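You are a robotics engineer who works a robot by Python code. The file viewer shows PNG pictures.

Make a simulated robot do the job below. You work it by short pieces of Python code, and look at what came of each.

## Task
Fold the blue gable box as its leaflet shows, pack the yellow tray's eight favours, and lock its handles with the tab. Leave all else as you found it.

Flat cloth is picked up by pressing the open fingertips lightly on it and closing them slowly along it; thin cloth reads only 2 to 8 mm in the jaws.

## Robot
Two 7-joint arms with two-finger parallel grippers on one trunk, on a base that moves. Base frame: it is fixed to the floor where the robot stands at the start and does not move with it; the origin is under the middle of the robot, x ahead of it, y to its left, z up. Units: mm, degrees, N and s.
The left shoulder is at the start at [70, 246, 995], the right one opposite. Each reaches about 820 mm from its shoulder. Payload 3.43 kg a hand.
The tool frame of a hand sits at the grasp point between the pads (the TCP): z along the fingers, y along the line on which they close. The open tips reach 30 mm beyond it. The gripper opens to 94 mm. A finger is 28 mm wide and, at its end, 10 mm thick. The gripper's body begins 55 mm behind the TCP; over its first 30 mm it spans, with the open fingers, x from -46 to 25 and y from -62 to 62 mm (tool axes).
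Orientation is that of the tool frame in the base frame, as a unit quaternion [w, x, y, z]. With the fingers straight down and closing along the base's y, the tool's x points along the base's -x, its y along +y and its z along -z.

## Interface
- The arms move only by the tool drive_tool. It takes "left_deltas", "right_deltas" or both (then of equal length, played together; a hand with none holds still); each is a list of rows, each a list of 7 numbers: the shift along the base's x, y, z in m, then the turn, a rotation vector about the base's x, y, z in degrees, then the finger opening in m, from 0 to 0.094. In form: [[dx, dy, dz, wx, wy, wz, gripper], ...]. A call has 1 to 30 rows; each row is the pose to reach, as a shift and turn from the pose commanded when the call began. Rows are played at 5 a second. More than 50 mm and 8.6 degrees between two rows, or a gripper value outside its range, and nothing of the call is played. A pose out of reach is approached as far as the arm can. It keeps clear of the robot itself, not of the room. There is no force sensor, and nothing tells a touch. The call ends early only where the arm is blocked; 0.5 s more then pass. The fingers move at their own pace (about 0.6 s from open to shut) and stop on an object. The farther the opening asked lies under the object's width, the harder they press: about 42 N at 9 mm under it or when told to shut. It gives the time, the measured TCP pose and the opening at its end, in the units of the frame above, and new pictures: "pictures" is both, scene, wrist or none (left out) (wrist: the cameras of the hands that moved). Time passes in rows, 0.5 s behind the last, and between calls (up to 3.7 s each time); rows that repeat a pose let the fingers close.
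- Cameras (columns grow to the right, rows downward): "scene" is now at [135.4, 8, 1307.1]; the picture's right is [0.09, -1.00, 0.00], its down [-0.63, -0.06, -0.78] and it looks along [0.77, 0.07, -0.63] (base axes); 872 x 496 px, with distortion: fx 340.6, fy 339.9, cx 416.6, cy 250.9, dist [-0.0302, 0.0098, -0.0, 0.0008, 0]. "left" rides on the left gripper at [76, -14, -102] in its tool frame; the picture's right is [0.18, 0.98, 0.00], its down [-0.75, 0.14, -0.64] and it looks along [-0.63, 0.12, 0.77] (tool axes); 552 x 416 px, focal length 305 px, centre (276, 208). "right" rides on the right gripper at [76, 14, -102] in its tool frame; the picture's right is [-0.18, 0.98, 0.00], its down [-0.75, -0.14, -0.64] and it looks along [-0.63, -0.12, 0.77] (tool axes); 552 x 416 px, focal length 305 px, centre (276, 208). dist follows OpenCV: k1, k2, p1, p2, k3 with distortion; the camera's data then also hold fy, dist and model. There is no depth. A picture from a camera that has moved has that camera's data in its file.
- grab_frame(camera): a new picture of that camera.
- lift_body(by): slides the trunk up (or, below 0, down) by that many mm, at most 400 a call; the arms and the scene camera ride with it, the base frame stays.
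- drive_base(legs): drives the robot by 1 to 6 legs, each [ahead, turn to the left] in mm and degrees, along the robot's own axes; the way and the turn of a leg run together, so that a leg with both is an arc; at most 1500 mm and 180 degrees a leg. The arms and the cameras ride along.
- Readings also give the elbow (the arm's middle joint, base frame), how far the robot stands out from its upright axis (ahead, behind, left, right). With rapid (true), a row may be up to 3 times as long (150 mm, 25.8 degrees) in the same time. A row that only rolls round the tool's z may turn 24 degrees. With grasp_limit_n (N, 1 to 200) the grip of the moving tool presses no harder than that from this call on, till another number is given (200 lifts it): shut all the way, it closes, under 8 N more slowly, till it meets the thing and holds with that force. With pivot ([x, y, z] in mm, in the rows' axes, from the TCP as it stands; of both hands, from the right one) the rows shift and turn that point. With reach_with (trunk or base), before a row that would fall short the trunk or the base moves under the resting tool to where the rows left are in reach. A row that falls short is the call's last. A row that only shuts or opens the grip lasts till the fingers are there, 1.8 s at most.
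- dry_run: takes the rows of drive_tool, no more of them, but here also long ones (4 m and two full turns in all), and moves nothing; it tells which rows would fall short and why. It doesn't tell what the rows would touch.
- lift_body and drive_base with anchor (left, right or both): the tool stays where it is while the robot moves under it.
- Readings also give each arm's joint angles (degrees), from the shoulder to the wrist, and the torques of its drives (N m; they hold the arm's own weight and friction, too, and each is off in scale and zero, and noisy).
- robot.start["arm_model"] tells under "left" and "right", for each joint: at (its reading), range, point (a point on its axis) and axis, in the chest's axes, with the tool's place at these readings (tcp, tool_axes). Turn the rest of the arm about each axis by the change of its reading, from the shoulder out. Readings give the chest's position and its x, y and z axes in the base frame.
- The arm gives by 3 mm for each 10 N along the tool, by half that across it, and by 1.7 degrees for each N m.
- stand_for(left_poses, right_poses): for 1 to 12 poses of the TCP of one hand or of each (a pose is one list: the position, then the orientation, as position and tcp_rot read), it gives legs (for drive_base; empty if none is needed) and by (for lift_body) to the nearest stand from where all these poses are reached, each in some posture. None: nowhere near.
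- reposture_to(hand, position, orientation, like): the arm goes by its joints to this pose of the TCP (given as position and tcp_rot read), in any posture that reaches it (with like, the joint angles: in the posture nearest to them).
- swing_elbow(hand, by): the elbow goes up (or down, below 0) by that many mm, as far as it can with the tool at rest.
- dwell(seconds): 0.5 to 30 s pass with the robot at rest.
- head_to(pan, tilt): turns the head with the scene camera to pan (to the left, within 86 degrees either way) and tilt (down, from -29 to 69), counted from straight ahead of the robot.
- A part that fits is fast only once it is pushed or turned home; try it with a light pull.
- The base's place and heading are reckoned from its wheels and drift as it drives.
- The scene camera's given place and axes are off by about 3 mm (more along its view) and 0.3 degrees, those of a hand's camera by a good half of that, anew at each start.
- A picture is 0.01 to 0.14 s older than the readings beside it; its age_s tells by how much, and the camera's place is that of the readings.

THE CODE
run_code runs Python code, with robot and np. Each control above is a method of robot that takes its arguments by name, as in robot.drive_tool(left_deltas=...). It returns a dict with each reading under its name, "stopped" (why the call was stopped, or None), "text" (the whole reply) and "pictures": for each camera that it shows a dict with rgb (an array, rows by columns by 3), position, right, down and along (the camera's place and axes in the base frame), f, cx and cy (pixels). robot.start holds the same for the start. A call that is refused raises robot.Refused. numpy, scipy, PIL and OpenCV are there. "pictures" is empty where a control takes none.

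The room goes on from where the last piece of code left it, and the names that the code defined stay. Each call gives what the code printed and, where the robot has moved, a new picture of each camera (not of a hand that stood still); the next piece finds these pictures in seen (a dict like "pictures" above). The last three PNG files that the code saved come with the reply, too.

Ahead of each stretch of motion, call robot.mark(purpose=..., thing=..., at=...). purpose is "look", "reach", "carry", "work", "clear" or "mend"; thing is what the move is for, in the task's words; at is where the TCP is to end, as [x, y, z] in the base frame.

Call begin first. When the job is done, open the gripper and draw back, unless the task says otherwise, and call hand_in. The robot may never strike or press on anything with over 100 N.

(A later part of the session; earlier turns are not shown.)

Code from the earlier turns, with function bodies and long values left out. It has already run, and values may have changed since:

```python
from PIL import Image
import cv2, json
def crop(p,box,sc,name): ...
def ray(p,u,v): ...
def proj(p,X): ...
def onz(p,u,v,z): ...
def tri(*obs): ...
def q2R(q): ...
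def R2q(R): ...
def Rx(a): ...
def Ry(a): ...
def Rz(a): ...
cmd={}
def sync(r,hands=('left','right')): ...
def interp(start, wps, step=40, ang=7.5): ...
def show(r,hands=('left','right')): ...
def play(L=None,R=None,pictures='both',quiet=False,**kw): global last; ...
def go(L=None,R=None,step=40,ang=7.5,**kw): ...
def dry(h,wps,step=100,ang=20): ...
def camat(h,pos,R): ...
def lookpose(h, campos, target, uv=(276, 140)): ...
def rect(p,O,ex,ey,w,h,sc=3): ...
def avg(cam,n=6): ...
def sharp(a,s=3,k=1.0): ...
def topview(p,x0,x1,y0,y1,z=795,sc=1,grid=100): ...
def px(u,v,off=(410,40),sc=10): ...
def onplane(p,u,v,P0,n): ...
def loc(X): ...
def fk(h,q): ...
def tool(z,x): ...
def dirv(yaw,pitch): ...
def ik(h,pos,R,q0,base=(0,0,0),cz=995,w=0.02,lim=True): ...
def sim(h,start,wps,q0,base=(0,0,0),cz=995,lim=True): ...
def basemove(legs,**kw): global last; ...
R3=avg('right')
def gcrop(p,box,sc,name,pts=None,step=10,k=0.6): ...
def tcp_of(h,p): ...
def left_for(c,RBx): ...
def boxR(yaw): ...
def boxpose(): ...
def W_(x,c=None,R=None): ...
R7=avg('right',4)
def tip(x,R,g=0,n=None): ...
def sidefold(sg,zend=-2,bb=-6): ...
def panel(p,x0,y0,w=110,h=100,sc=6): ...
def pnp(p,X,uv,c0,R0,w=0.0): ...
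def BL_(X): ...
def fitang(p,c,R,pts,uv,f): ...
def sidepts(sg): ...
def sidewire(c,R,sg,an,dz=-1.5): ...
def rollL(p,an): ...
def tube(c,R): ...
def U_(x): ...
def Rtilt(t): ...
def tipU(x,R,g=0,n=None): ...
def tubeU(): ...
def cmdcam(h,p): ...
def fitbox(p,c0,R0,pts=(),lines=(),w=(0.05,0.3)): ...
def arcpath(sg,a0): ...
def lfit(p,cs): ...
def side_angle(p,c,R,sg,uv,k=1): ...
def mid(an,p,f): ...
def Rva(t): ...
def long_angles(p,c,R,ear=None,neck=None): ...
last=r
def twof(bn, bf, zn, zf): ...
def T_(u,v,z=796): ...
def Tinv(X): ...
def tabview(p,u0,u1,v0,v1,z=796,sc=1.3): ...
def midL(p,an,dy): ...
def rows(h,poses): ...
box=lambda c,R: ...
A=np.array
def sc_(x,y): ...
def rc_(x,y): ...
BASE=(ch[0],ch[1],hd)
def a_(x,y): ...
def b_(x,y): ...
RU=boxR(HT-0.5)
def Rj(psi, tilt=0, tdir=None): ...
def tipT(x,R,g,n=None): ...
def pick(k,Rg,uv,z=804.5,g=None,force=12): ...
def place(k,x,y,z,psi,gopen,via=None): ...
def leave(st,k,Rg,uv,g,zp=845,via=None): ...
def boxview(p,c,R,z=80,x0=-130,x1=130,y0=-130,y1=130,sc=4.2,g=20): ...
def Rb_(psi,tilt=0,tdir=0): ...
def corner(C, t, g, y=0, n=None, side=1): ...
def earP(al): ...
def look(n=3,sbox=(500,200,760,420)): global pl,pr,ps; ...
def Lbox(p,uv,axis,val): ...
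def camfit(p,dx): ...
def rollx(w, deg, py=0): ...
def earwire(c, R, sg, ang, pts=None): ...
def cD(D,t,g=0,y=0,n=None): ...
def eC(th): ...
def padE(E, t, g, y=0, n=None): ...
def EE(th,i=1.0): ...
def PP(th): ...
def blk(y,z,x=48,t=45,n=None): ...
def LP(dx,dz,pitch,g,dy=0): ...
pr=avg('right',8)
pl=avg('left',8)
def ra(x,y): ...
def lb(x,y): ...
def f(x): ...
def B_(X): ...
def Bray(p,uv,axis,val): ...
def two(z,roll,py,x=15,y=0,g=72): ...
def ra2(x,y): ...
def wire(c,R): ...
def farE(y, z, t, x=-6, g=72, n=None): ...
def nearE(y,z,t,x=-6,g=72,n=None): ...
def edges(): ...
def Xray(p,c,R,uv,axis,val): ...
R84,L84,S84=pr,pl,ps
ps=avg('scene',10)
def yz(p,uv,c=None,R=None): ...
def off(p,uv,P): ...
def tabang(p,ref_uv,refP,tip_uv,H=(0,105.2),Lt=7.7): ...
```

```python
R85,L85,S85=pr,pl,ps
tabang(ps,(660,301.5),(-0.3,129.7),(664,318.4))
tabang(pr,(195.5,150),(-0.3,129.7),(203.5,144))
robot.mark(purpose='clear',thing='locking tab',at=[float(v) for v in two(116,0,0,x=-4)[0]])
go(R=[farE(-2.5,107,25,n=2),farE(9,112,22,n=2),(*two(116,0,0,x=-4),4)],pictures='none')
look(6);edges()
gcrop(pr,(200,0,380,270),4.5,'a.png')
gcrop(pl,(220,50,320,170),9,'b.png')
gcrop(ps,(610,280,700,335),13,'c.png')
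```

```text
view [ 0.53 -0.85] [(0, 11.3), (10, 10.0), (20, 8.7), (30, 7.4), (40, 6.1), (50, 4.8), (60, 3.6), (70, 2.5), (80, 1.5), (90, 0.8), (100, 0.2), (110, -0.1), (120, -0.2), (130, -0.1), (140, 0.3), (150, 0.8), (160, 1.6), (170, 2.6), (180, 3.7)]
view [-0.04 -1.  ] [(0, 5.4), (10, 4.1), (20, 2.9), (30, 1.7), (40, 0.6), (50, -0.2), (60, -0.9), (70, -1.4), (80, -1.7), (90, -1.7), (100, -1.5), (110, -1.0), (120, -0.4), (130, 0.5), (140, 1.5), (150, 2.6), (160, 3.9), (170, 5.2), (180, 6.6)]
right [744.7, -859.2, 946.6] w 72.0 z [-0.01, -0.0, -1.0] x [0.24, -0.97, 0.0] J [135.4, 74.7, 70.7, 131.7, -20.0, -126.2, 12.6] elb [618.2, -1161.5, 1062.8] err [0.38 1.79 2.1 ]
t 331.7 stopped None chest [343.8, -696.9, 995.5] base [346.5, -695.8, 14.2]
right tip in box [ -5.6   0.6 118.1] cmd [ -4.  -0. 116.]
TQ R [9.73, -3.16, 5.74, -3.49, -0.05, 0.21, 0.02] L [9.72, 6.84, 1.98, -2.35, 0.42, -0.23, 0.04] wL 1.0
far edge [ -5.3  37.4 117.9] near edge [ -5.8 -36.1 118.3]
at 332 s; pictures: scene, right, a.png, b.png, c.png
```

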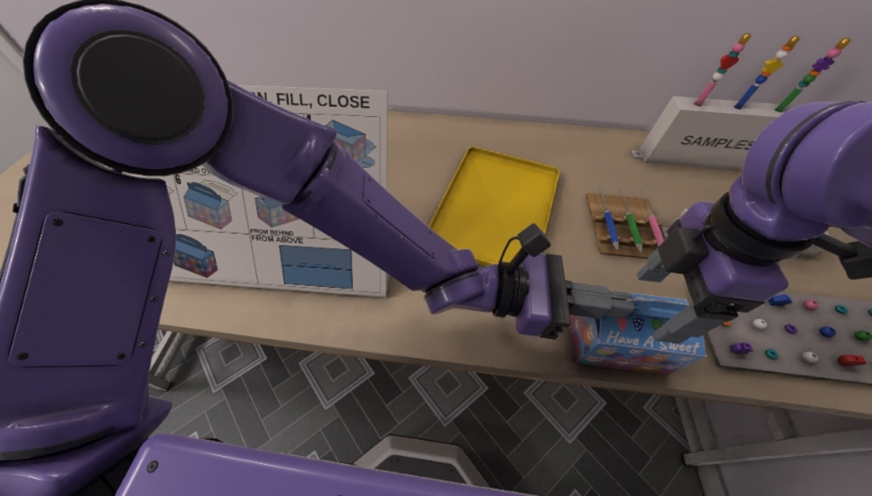

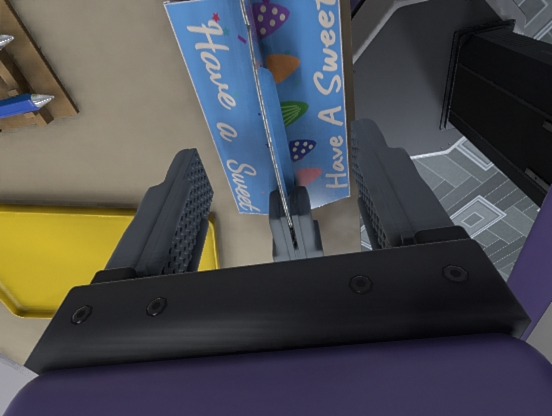

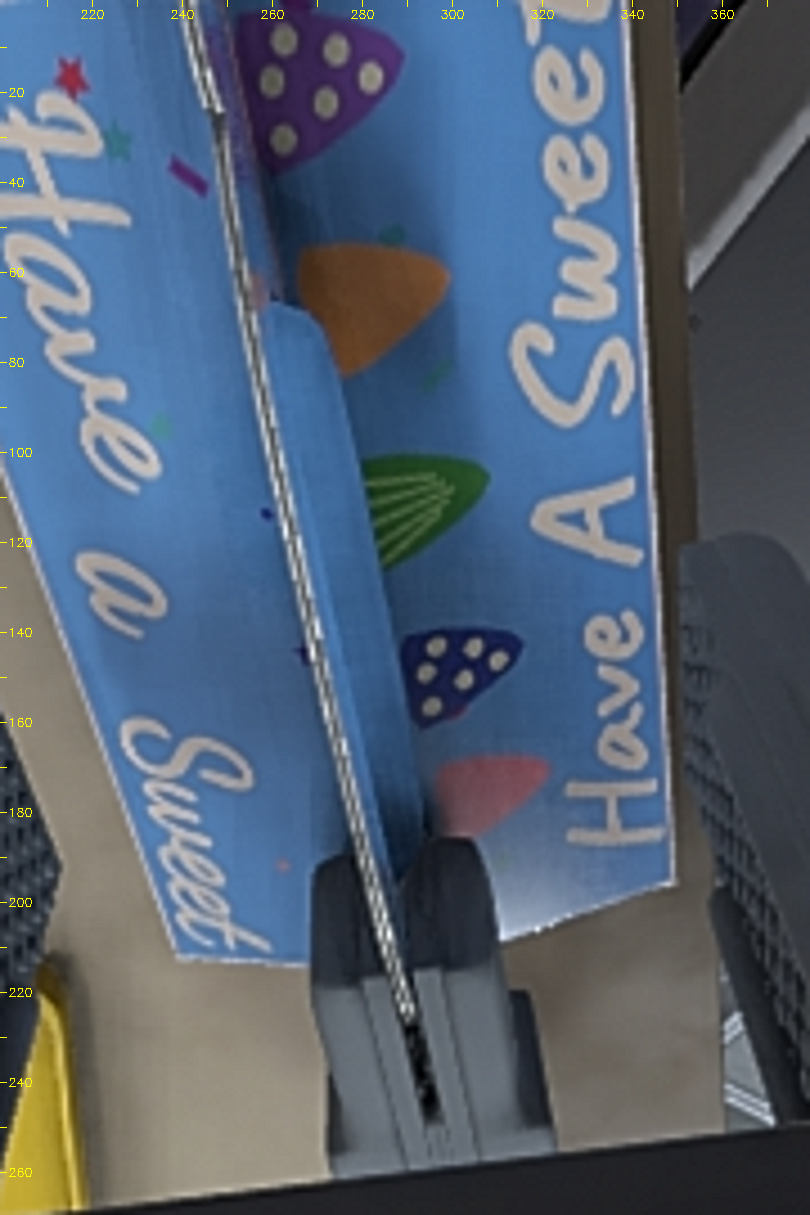

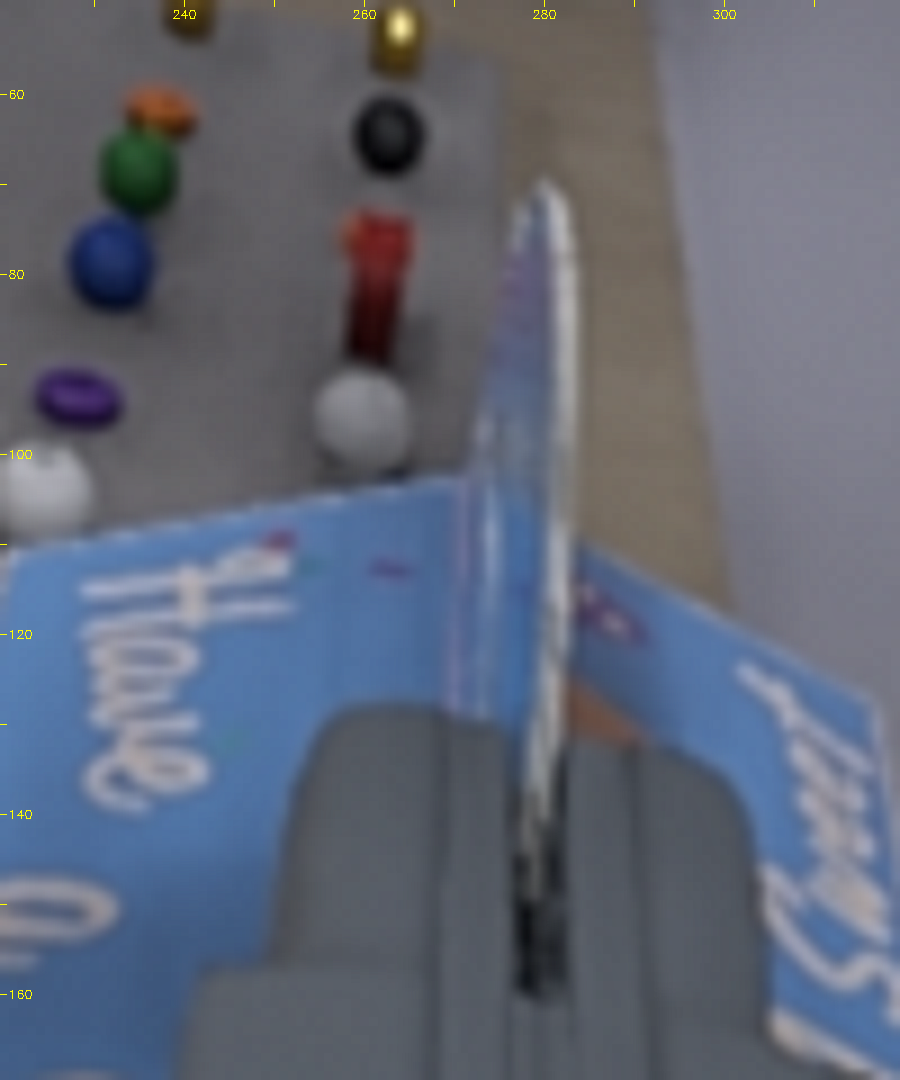

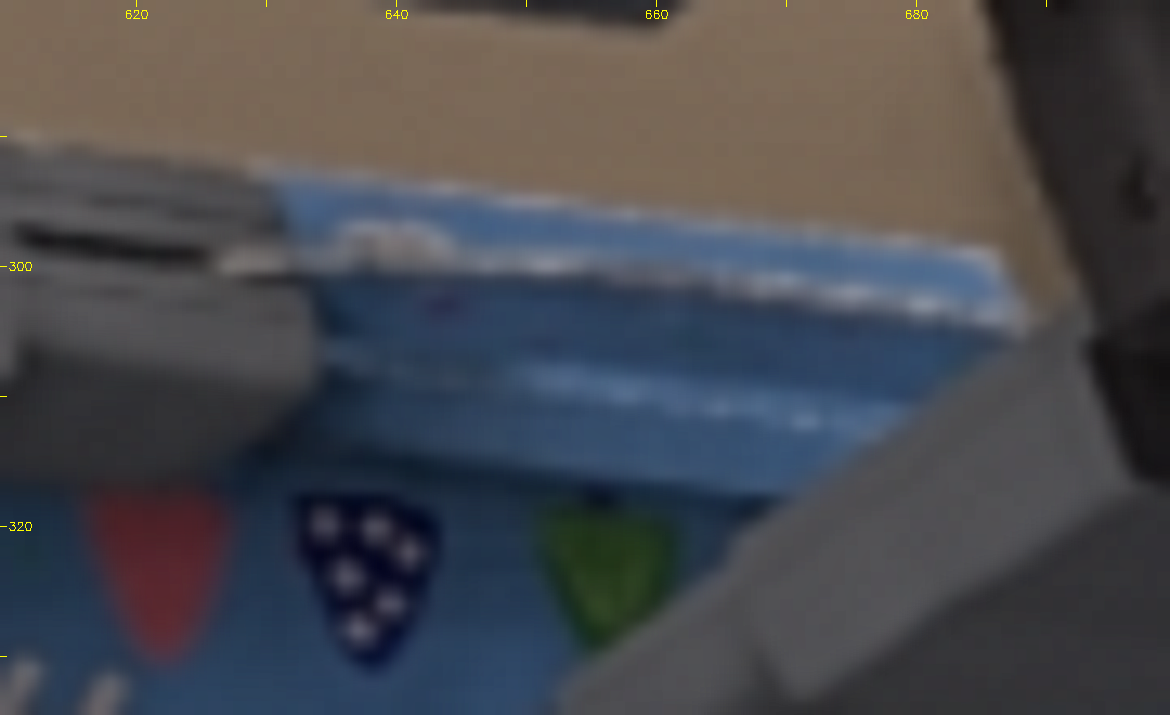

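```python
pr=avg('right',10);ps=avg('scene',10);R86,L86,S86=pr,pl,ps
gcrop(pr,(240,45,300,125),14,'a.png',step=5)
gcrop(R84,(155,70,215,150),14,'b.png',step=5)
gcrop(R85,(155,70,215,150),14,'c.png',step=5)
tabang(ps,(660,300.6),(-0.3,129.7),(664,317.4))
tabang(pr,(264,120),(-0.3,129.7),(283.2,120))
```

```text
view [ 0.53 -0.85] [(0, 11.1), (10, 9.9), (20, 8.6), (30, 7.3), (40, 5.9), (50, 4.6), (60, 3.4), (70, 2.3), (80, 1.4), (90, 0.6), (100, 0.0), (110, -0.3), (120, -0.4), (130, -0.3), (140, 0.1), (150, 0.6), (160, 1.4), (170, 2.4), (180, 3.5)]
view [ 0.12 -0.99] [(0, 7.2), (10, 5.8), (20, 4.5), (30, 3.3), (40, 2.1), (50, 1.1), (60, 0.3), (70, -0.3), (80, -0.7), (90, -0.9), (100, -0.9), (110, -0.6), (120, -0.1), (130, 0.6), (140, 1.5), (150, 2.6), (160, 3.8), (170, 5.0), (180, 6.4)]
at 332 s; pictures: a.png, b.png, c.png
```

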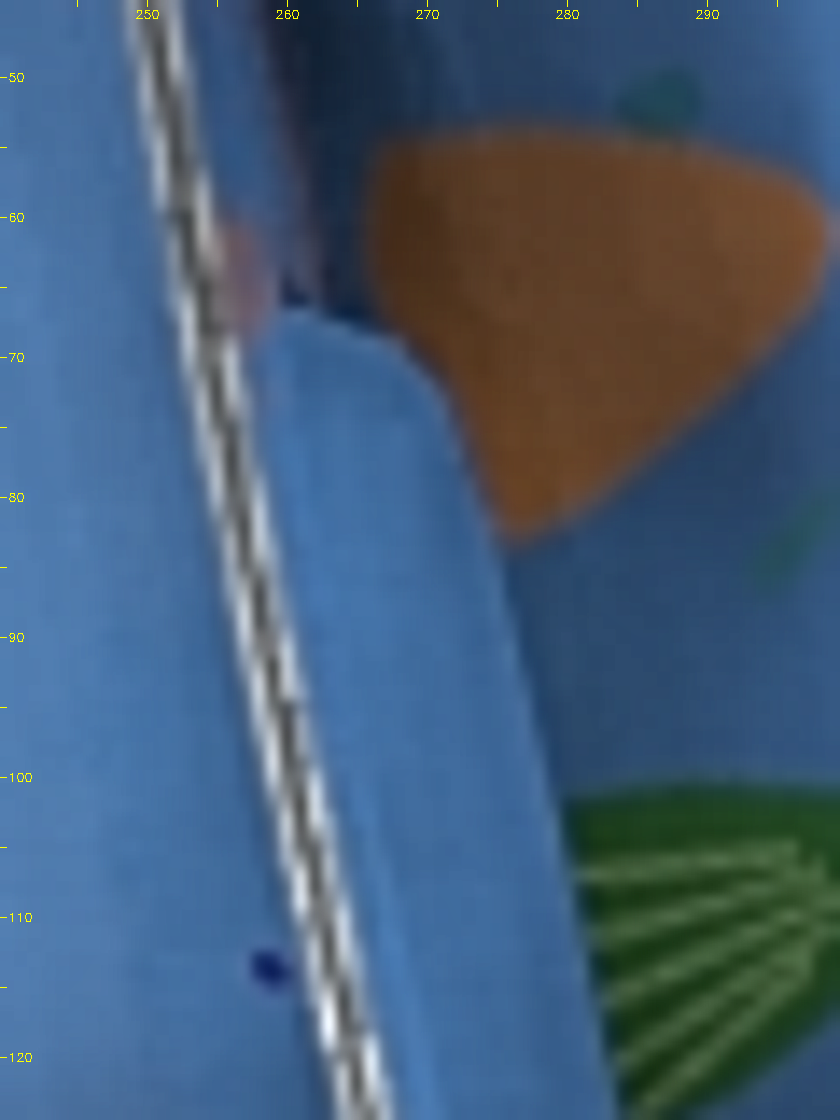

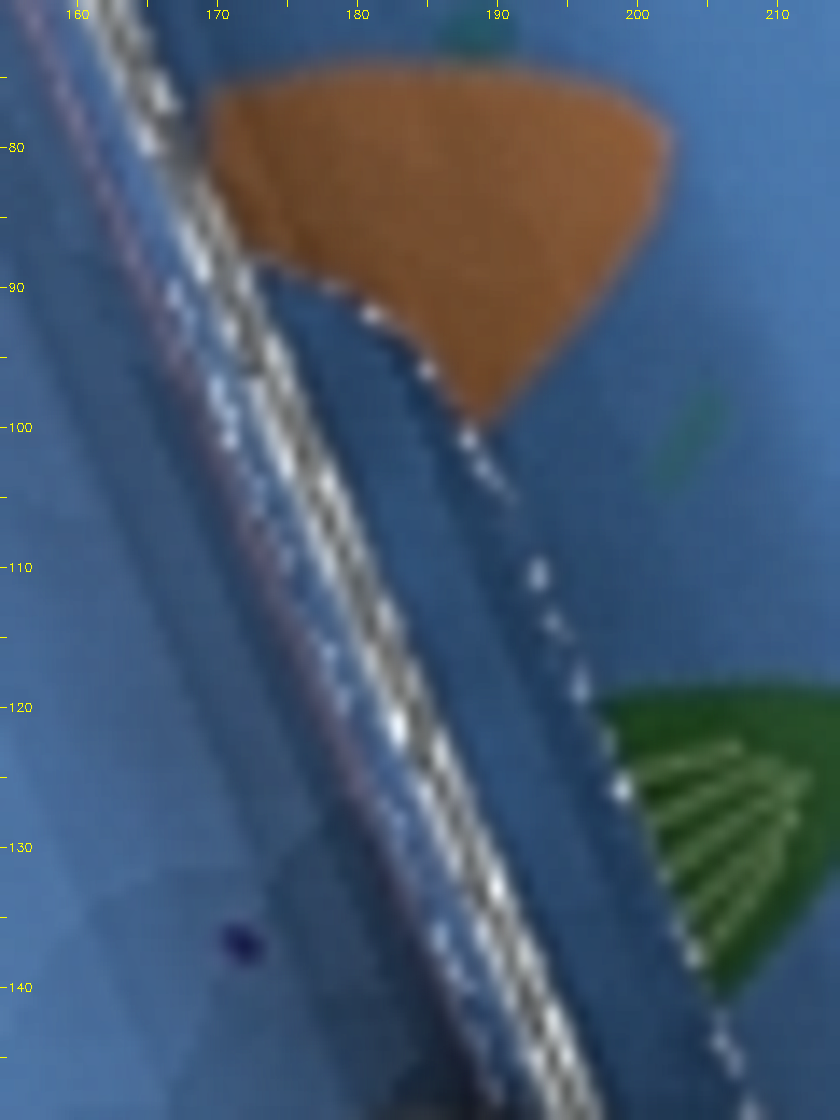

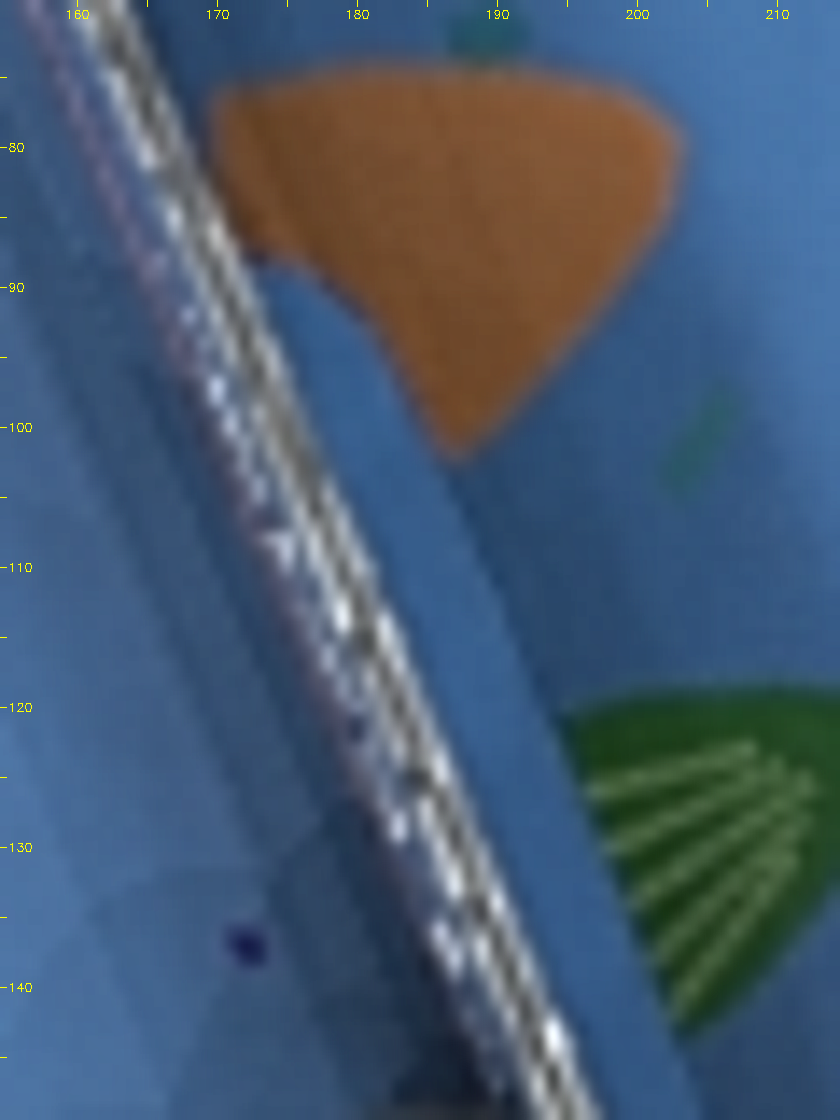

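```python
gcrop(R3,(370,0,510,100),9,'a.png',step=5)
names=[k for k,v in list(globals().items()) if isinstance(v,dict) and 'rgb' in v and k[0] in 'RLS' and k not in ['S0','R0','L0','S1','S2','S3','L3','R3','L4','L5','L6','S7','R7','L7','S8','R8']]
print(len(names))
W=Image.new('RGB',(10*220,8*166))
for i,n in enumerate(names[:80]):
    t=Image.fromarray(globals()[n]['rgb']);t.thumbnail((220,166));a_=np.array(t).copy();cv2.putText(a_,n,(5,16),0,0.55,(255,255,0),2);W.paste(Image.fromarray(a_),((i%10)*220,(i//10)*166))
W.save('b.png')
```

```text
94
at 332 s; pictures: a.png
```

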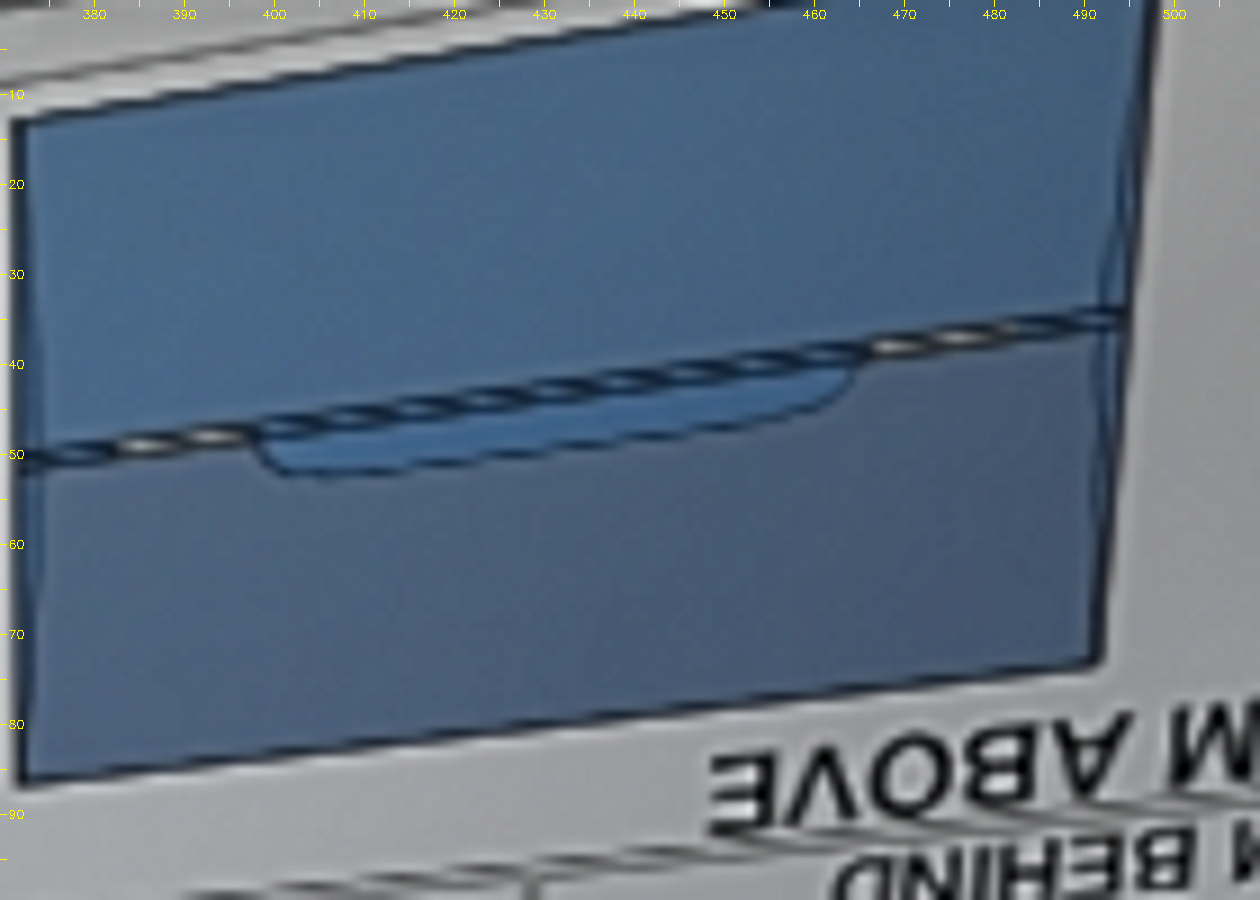

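```python
W=Image.new('RGB',(9*190,7*143))
for i,n in enumerate(names[:63]):
    t=Image.fromarray(globals()[n]['rgb']);t.thumbnail((190,143));a_=np.array(t).copy();cv2.putText(a_,n,(5,16),0,0.55,(255,255,0),2);W.paste(Image.fromarray(a_),((i%9)*190,(i//9)*143))
W.save('b.png')
Image.fromarray(R7['rgb']).crop((0,10,200,400)).rotate(180).resize((700,1365),Image.BICUBIC).save('a.png')
Image.fromarray(R3['rgb']).crop((325,100,415,190)).rotate(180).resize((990,990),Image.BICUBIC).save('c.png')
```

```text
at 332 s; pictures: b.png, a.png, c.png
```

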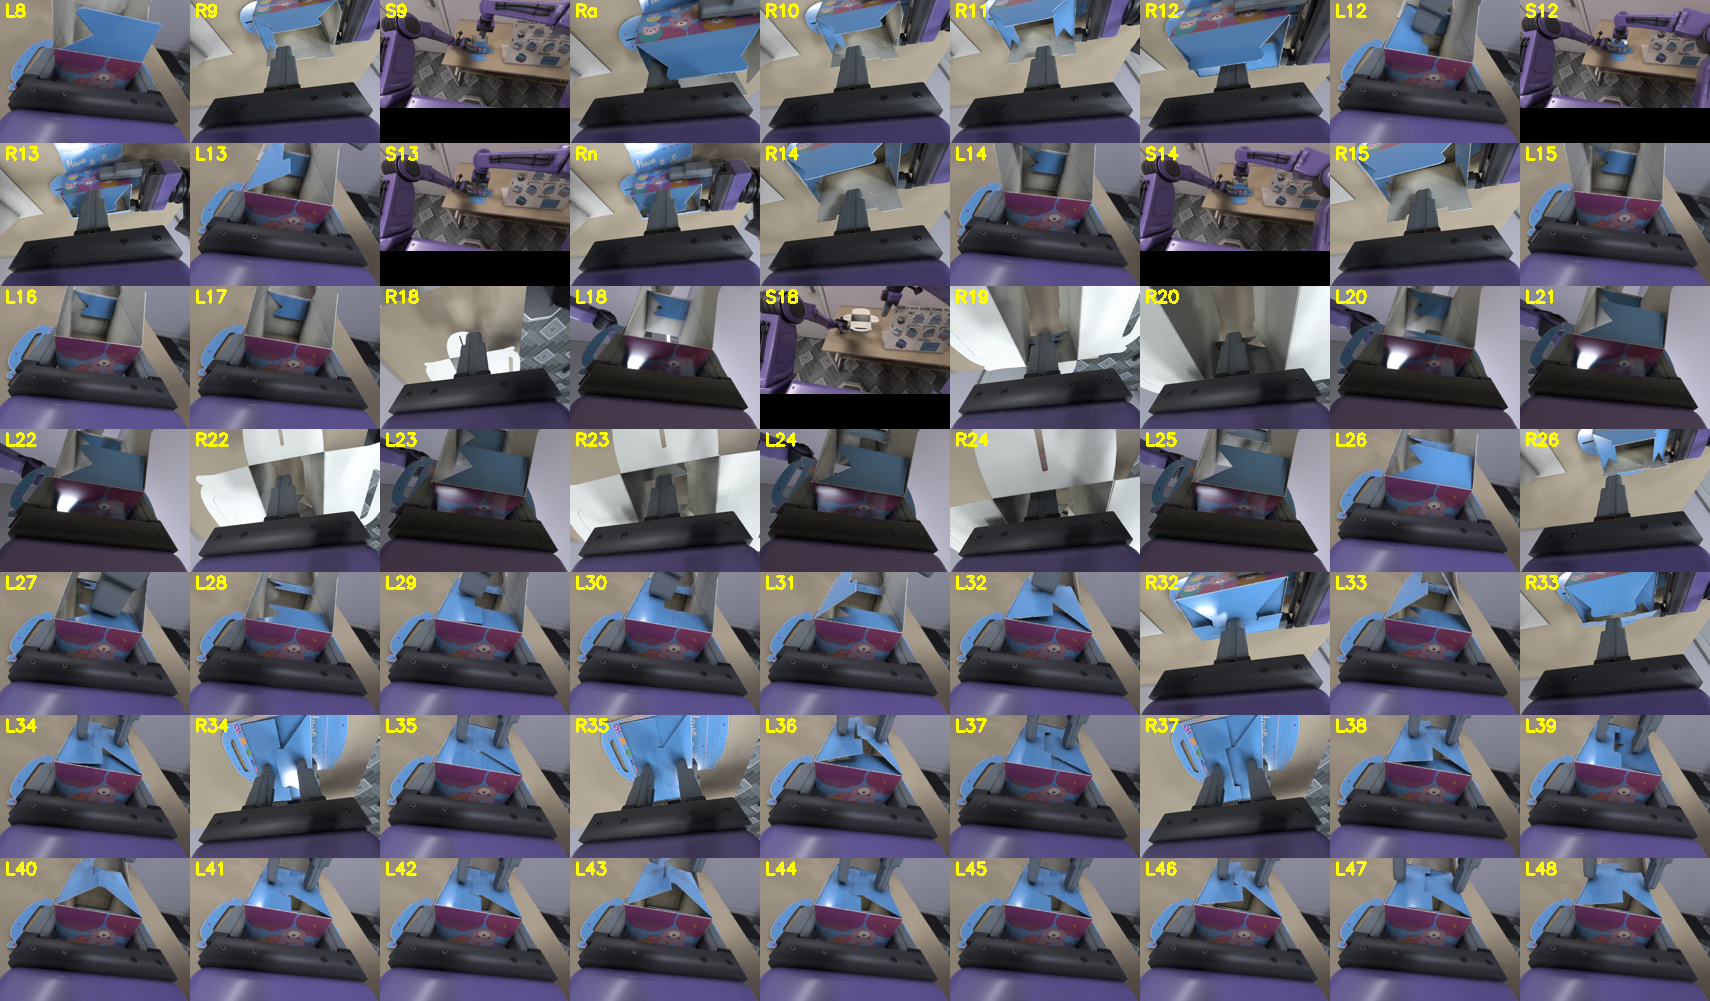

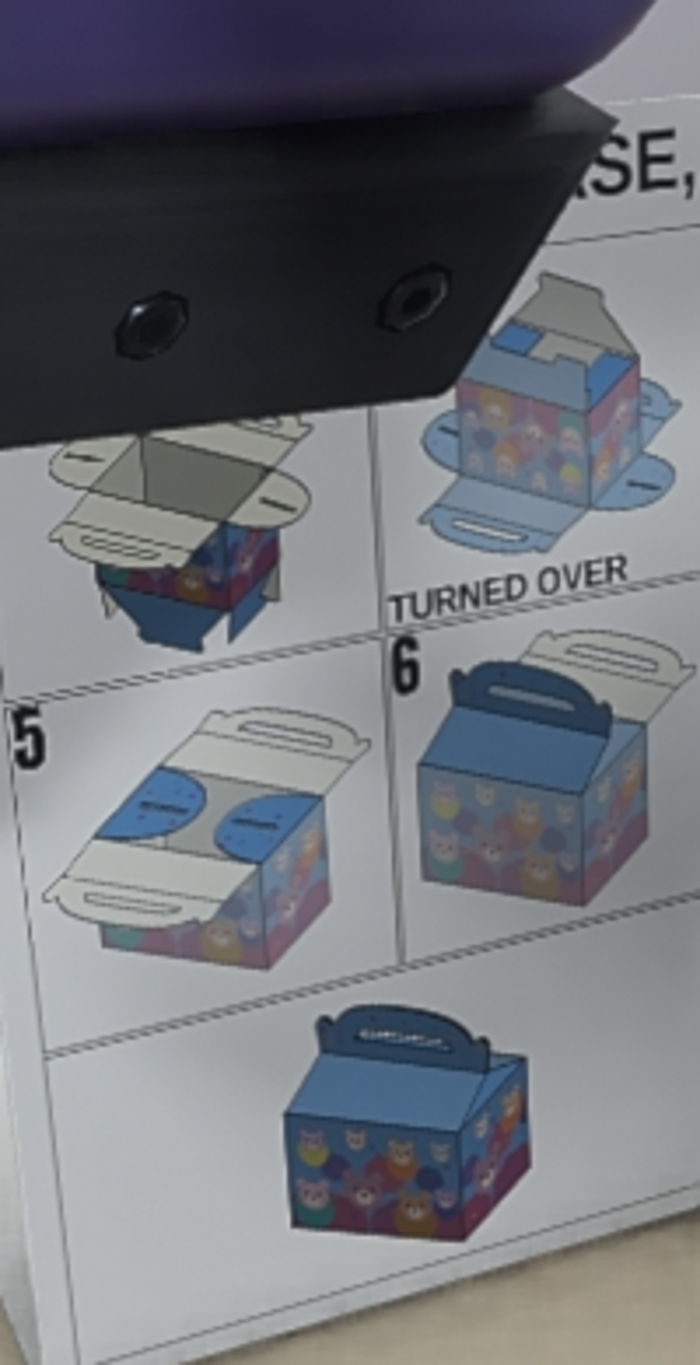

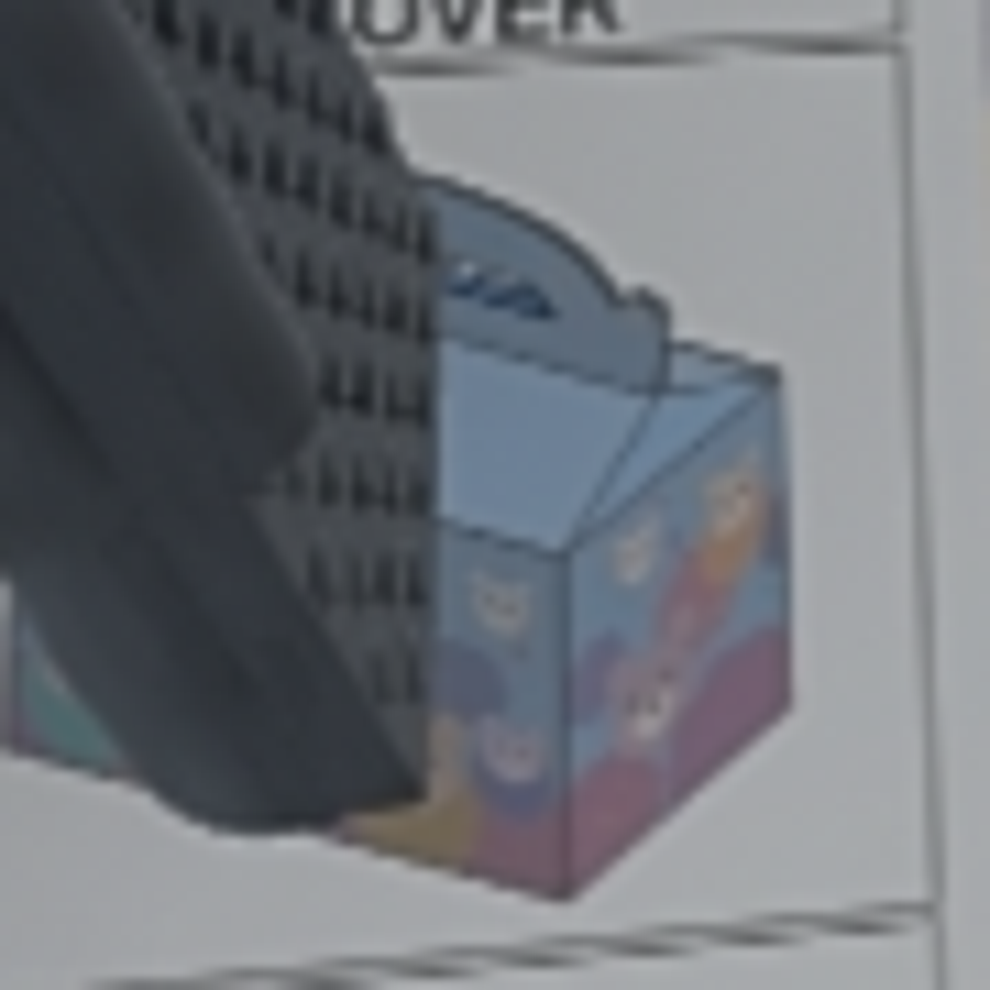

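```python
for t in(-10,-15,-20):
    W=[nearE(-14,97,t,x=-4),nearE(-4,95,t,x=-4),nearE(-5,102,t,x=-4)]
    print(t);sim('right',cmd['right'],W,last['right_joint angles'],BASE)
dry('right',[nearE(-14,97,-15,x=-4),nearE(-4,95,-15,x=-4),nearE(-5,102,-15,x=-4)]);
```

```text
-10
[ 133.   79.   72.  137.  -36. -117.    7.] err 0.0 elb [  609. -1170.  1046.] wr [ 729. -865. 1119.]
[ 132.   77.   72.  135.  -38. -116.    6.] err 0.0 elb [  614. -1167.  1049.] wr [ 738. -862. 1117.]
[ 133.   77.   72.  135.  -36. -117.    7.] err 0.0 elb [  614. -1166.  1051.] wr [ 737. -863. 1124.]
-15
[ 134.   81.   73.  140.  -40. -115.    7.] err 0.0 elb [  599. -1177.  1038.] wr [ 710. -870. 1117.]
[ 133.   80.   72.  139.  -42. -114.    6.] err 0.0 elb [  604. -1174.  1041.] wr [ 720. -867. 1115.]
[ 134.   80.   73.  138.  -40. -115.    7.] err 0.0 elb [  604. -1173.  1044.] wr [ 719. -867. 1122.]
-20
[ 135.   84.   74.  144.  -44. -114.    7.] err 0.7 elb [  590. -1182.  1029.] wr [ 692. -874. 1115.]
[ 134.   83.   73.  143.  -46. -112.    6.] err 0.0 elb [  594. -1180.  1032.] wr [ 701. -872. 1113.]
[ 134.   83.   74.  142.  -45. -113.    7.] err 0.0 elb [  595. -1179.  1035.] wr [ 700. -872. 1120.]
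every row is in reach
at 332 s; pictures: scene
```

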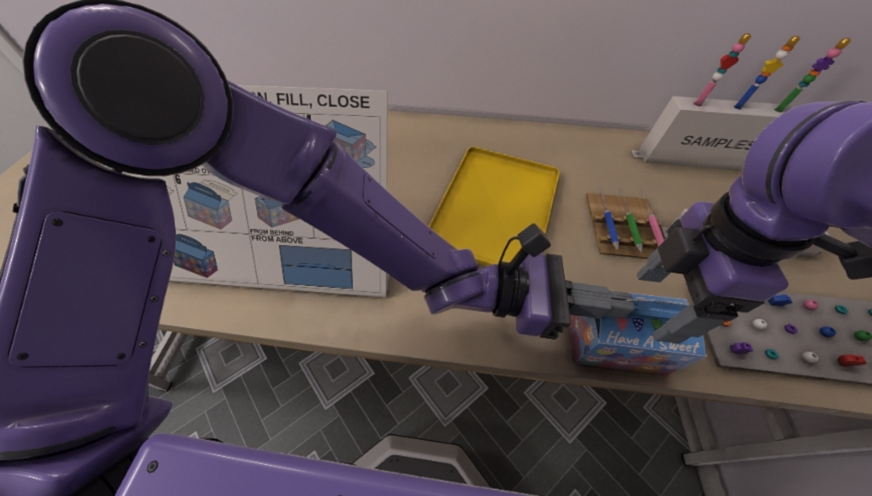

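```python
robot.mark(purpose='mend',thing='locking tab, bent too far down',at=[float(v) for v in nearE(-10.5,95,-15,x=-4)[0]])
go(R=[nearE(-16,98,-13,x=-4,n=3),nearE(-10.5,95,-15,x=-4,n=2)],pictures='none')
look(5);edges()
gcrop(pr,(270,0,450,270),4.5,'a.png')
gcrop(pl,(240,50,340,170),9,'b.png')
gcrop(ps,(610,280,700,335),13,'c.png')
```

```text
right [760.9, -856.9, 933.6] w 72.0 z [0.24, 0.06, -0.97] x [0.24, -0.97, -0.0] J [133.3, 80.7, 72.8, 139.3, -40.3, -115.1, 7.2] elb [604.0, -1170.6, 1040.0] err [-0.13 -0.11  1.61]
t 333.0 stopped None chest [343.7, -694.6, 994.0] base [346.5, -695.8, 14.2]
right tip in box [ -4.   24.6 106.1] cmd [ -4.   25.  104.5]
TQ R [8.74, -3.11, 5.2, -3.22, -0.27, 0.19, 0.01] L [10.15, 6.43, 1.98, -2.23, 0.35, -0.17, 0.05] wL 1.0
far edge [ -3.7  60.2 115.3] near edge [ -4.3 -10.9  96.8]
at 333 s; pictures: scene, right, a.png, b.png, c.png
```

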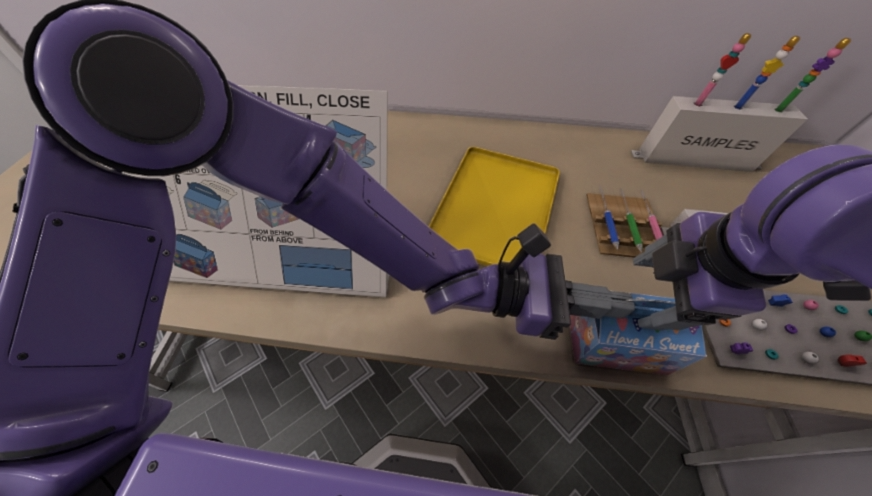

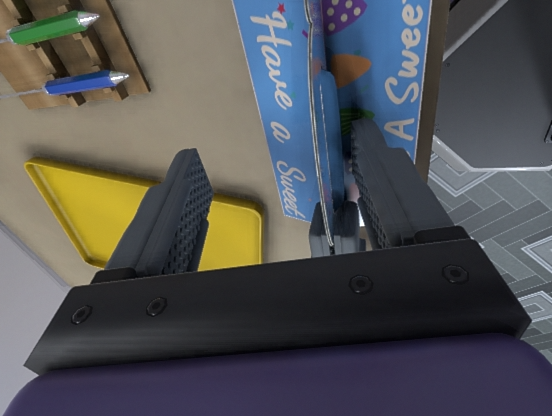

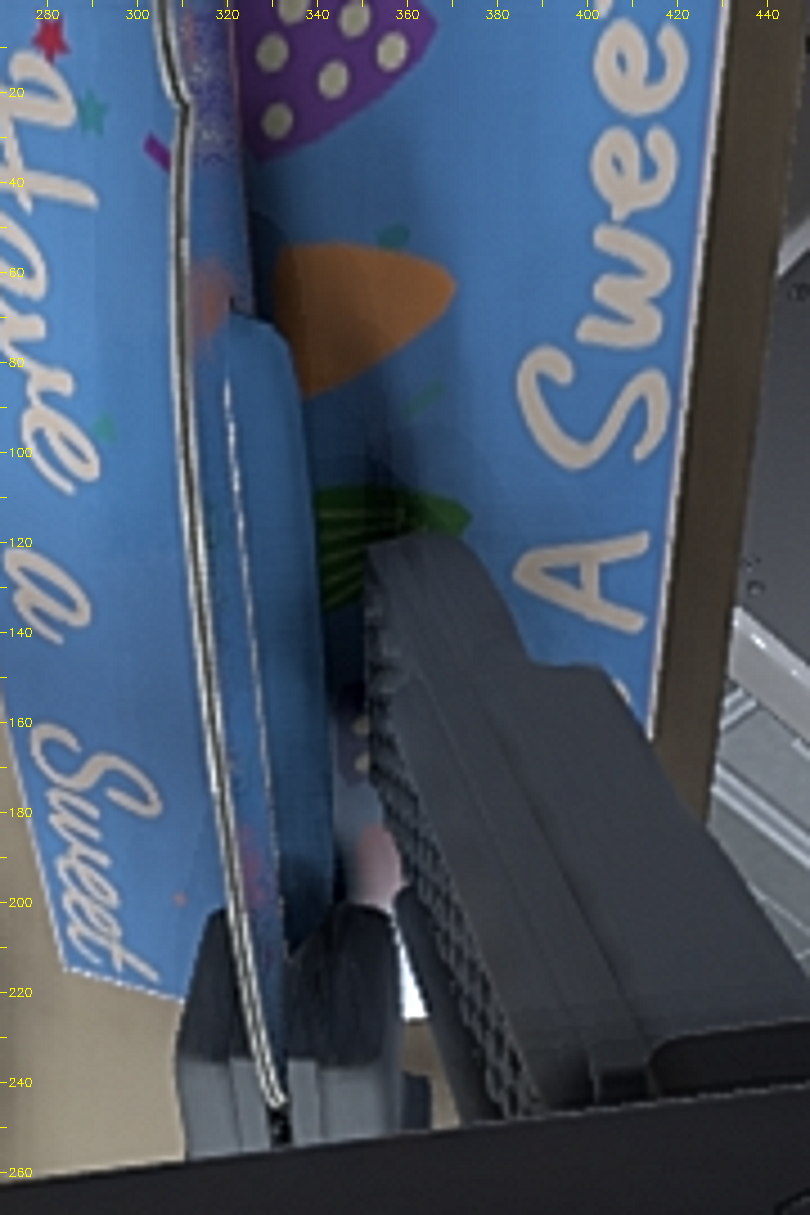

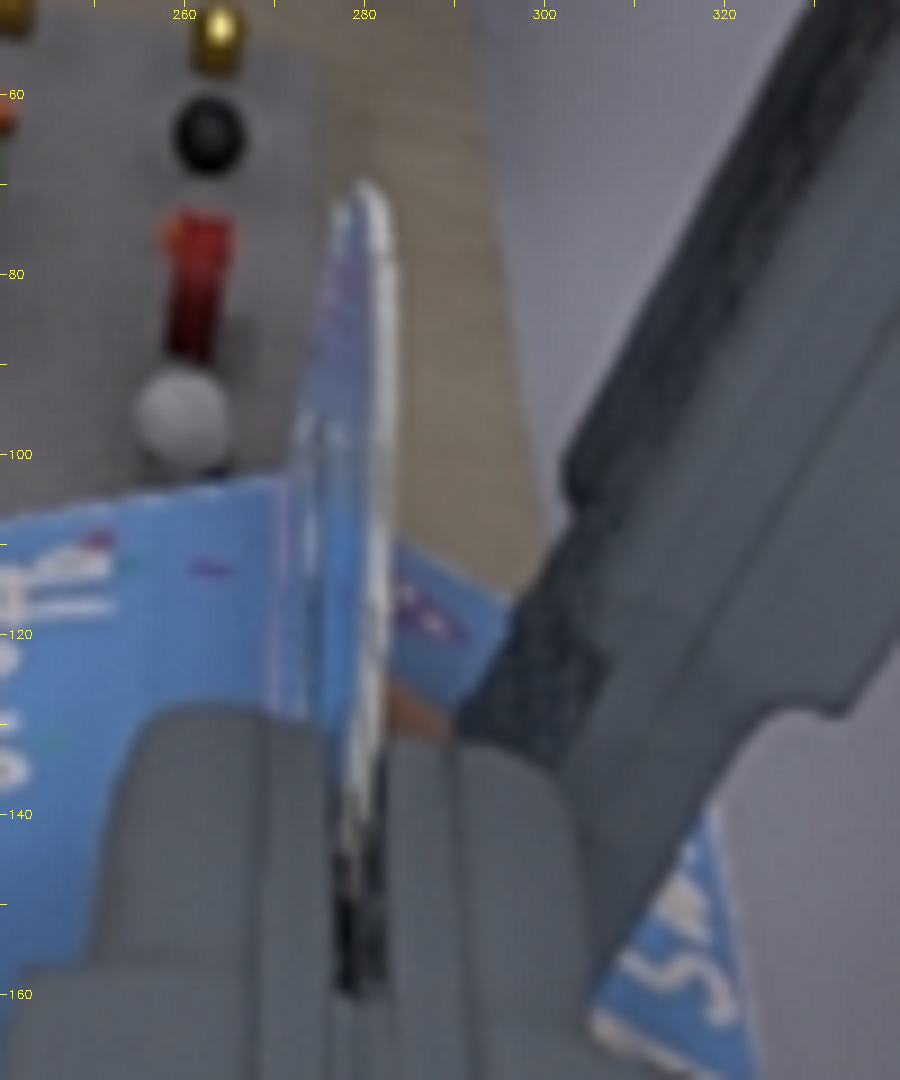

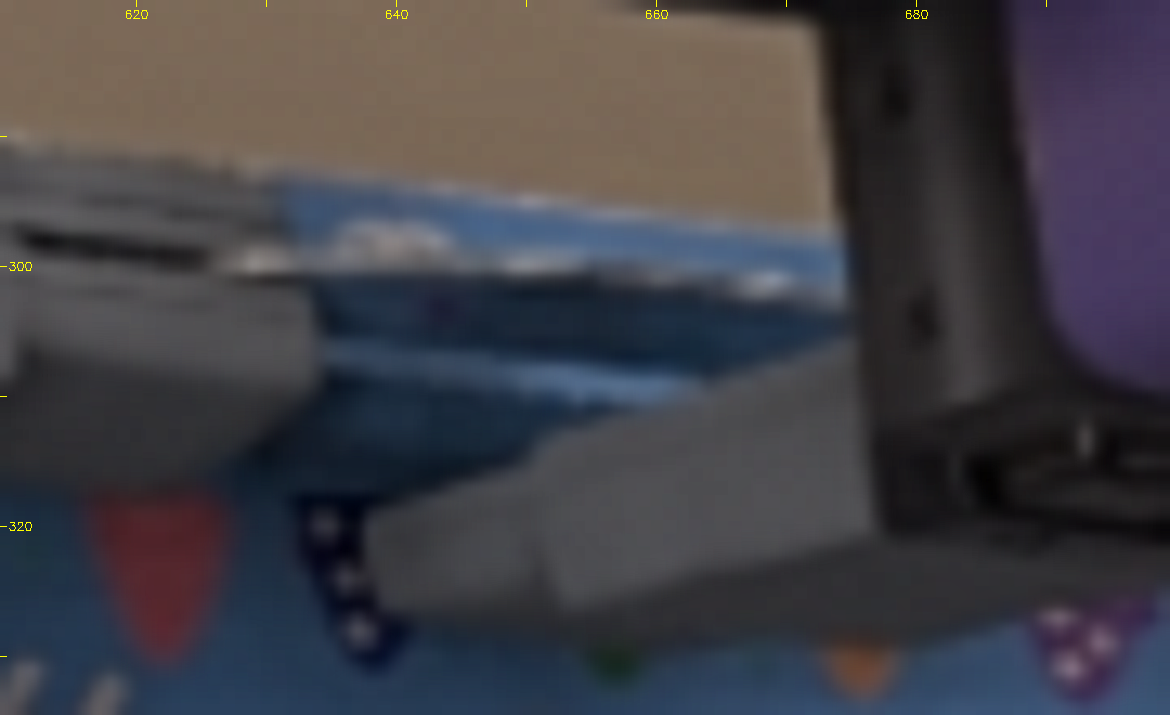

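```python
R87=pr
robot.mark(purpose='mend',thing='locking tab, eased up to level',at=[float(v) for v in nearE(-4.8,101.5,-15,x=-4)[0]])
go(R=[nearE(-3.7,95.2,-15,x=-4,n=3),nearE(-4.6,98.5,-15,x=-4,n=2),nearE(-4.8,101.5,-15,x=-4,n=2)],pictures='none')
look(5);edges()
gcrop(pr,(270,0,450,270),4.5,'a.png')
gcrop(pl,(240,50,340,170),9,'b.png')
gcrop(ps,(610,280,700,335),13,'c.png')
```

```text
right [766.4, -855.9, 939.3] w 72.0 z [0.24, 0.06, -0.97] x [0.24, -0.97, -0.0] J [133.8, 79.6, 72.9, 137.8, -39.6, -115.4, 6.8] elb [605.2, -1172.9, 1042.2] err [-0.16 -0.5   0.81]
t 334.7 stopped None chest [343.8, -694.6, 994.0] base [346.5, -695.8, 14.2]
right tip in box [ -3.5  30.2 111.8] cmd [ -4.   30.7 111. ]
TQ R [10.71, -3.0, 5.79, -4.25, -0.49, 0.1, 0.11] L [9.61, 4.52, 2.24, -1.05, -0.03, -0.19, 0.07] wL 1.0
far edge [ -3.3  65.8 121. ] near edge [ -3.8  -5.4 102.5]
at 335 s; pictures: scene, right, a.png, b.png, c.png
```

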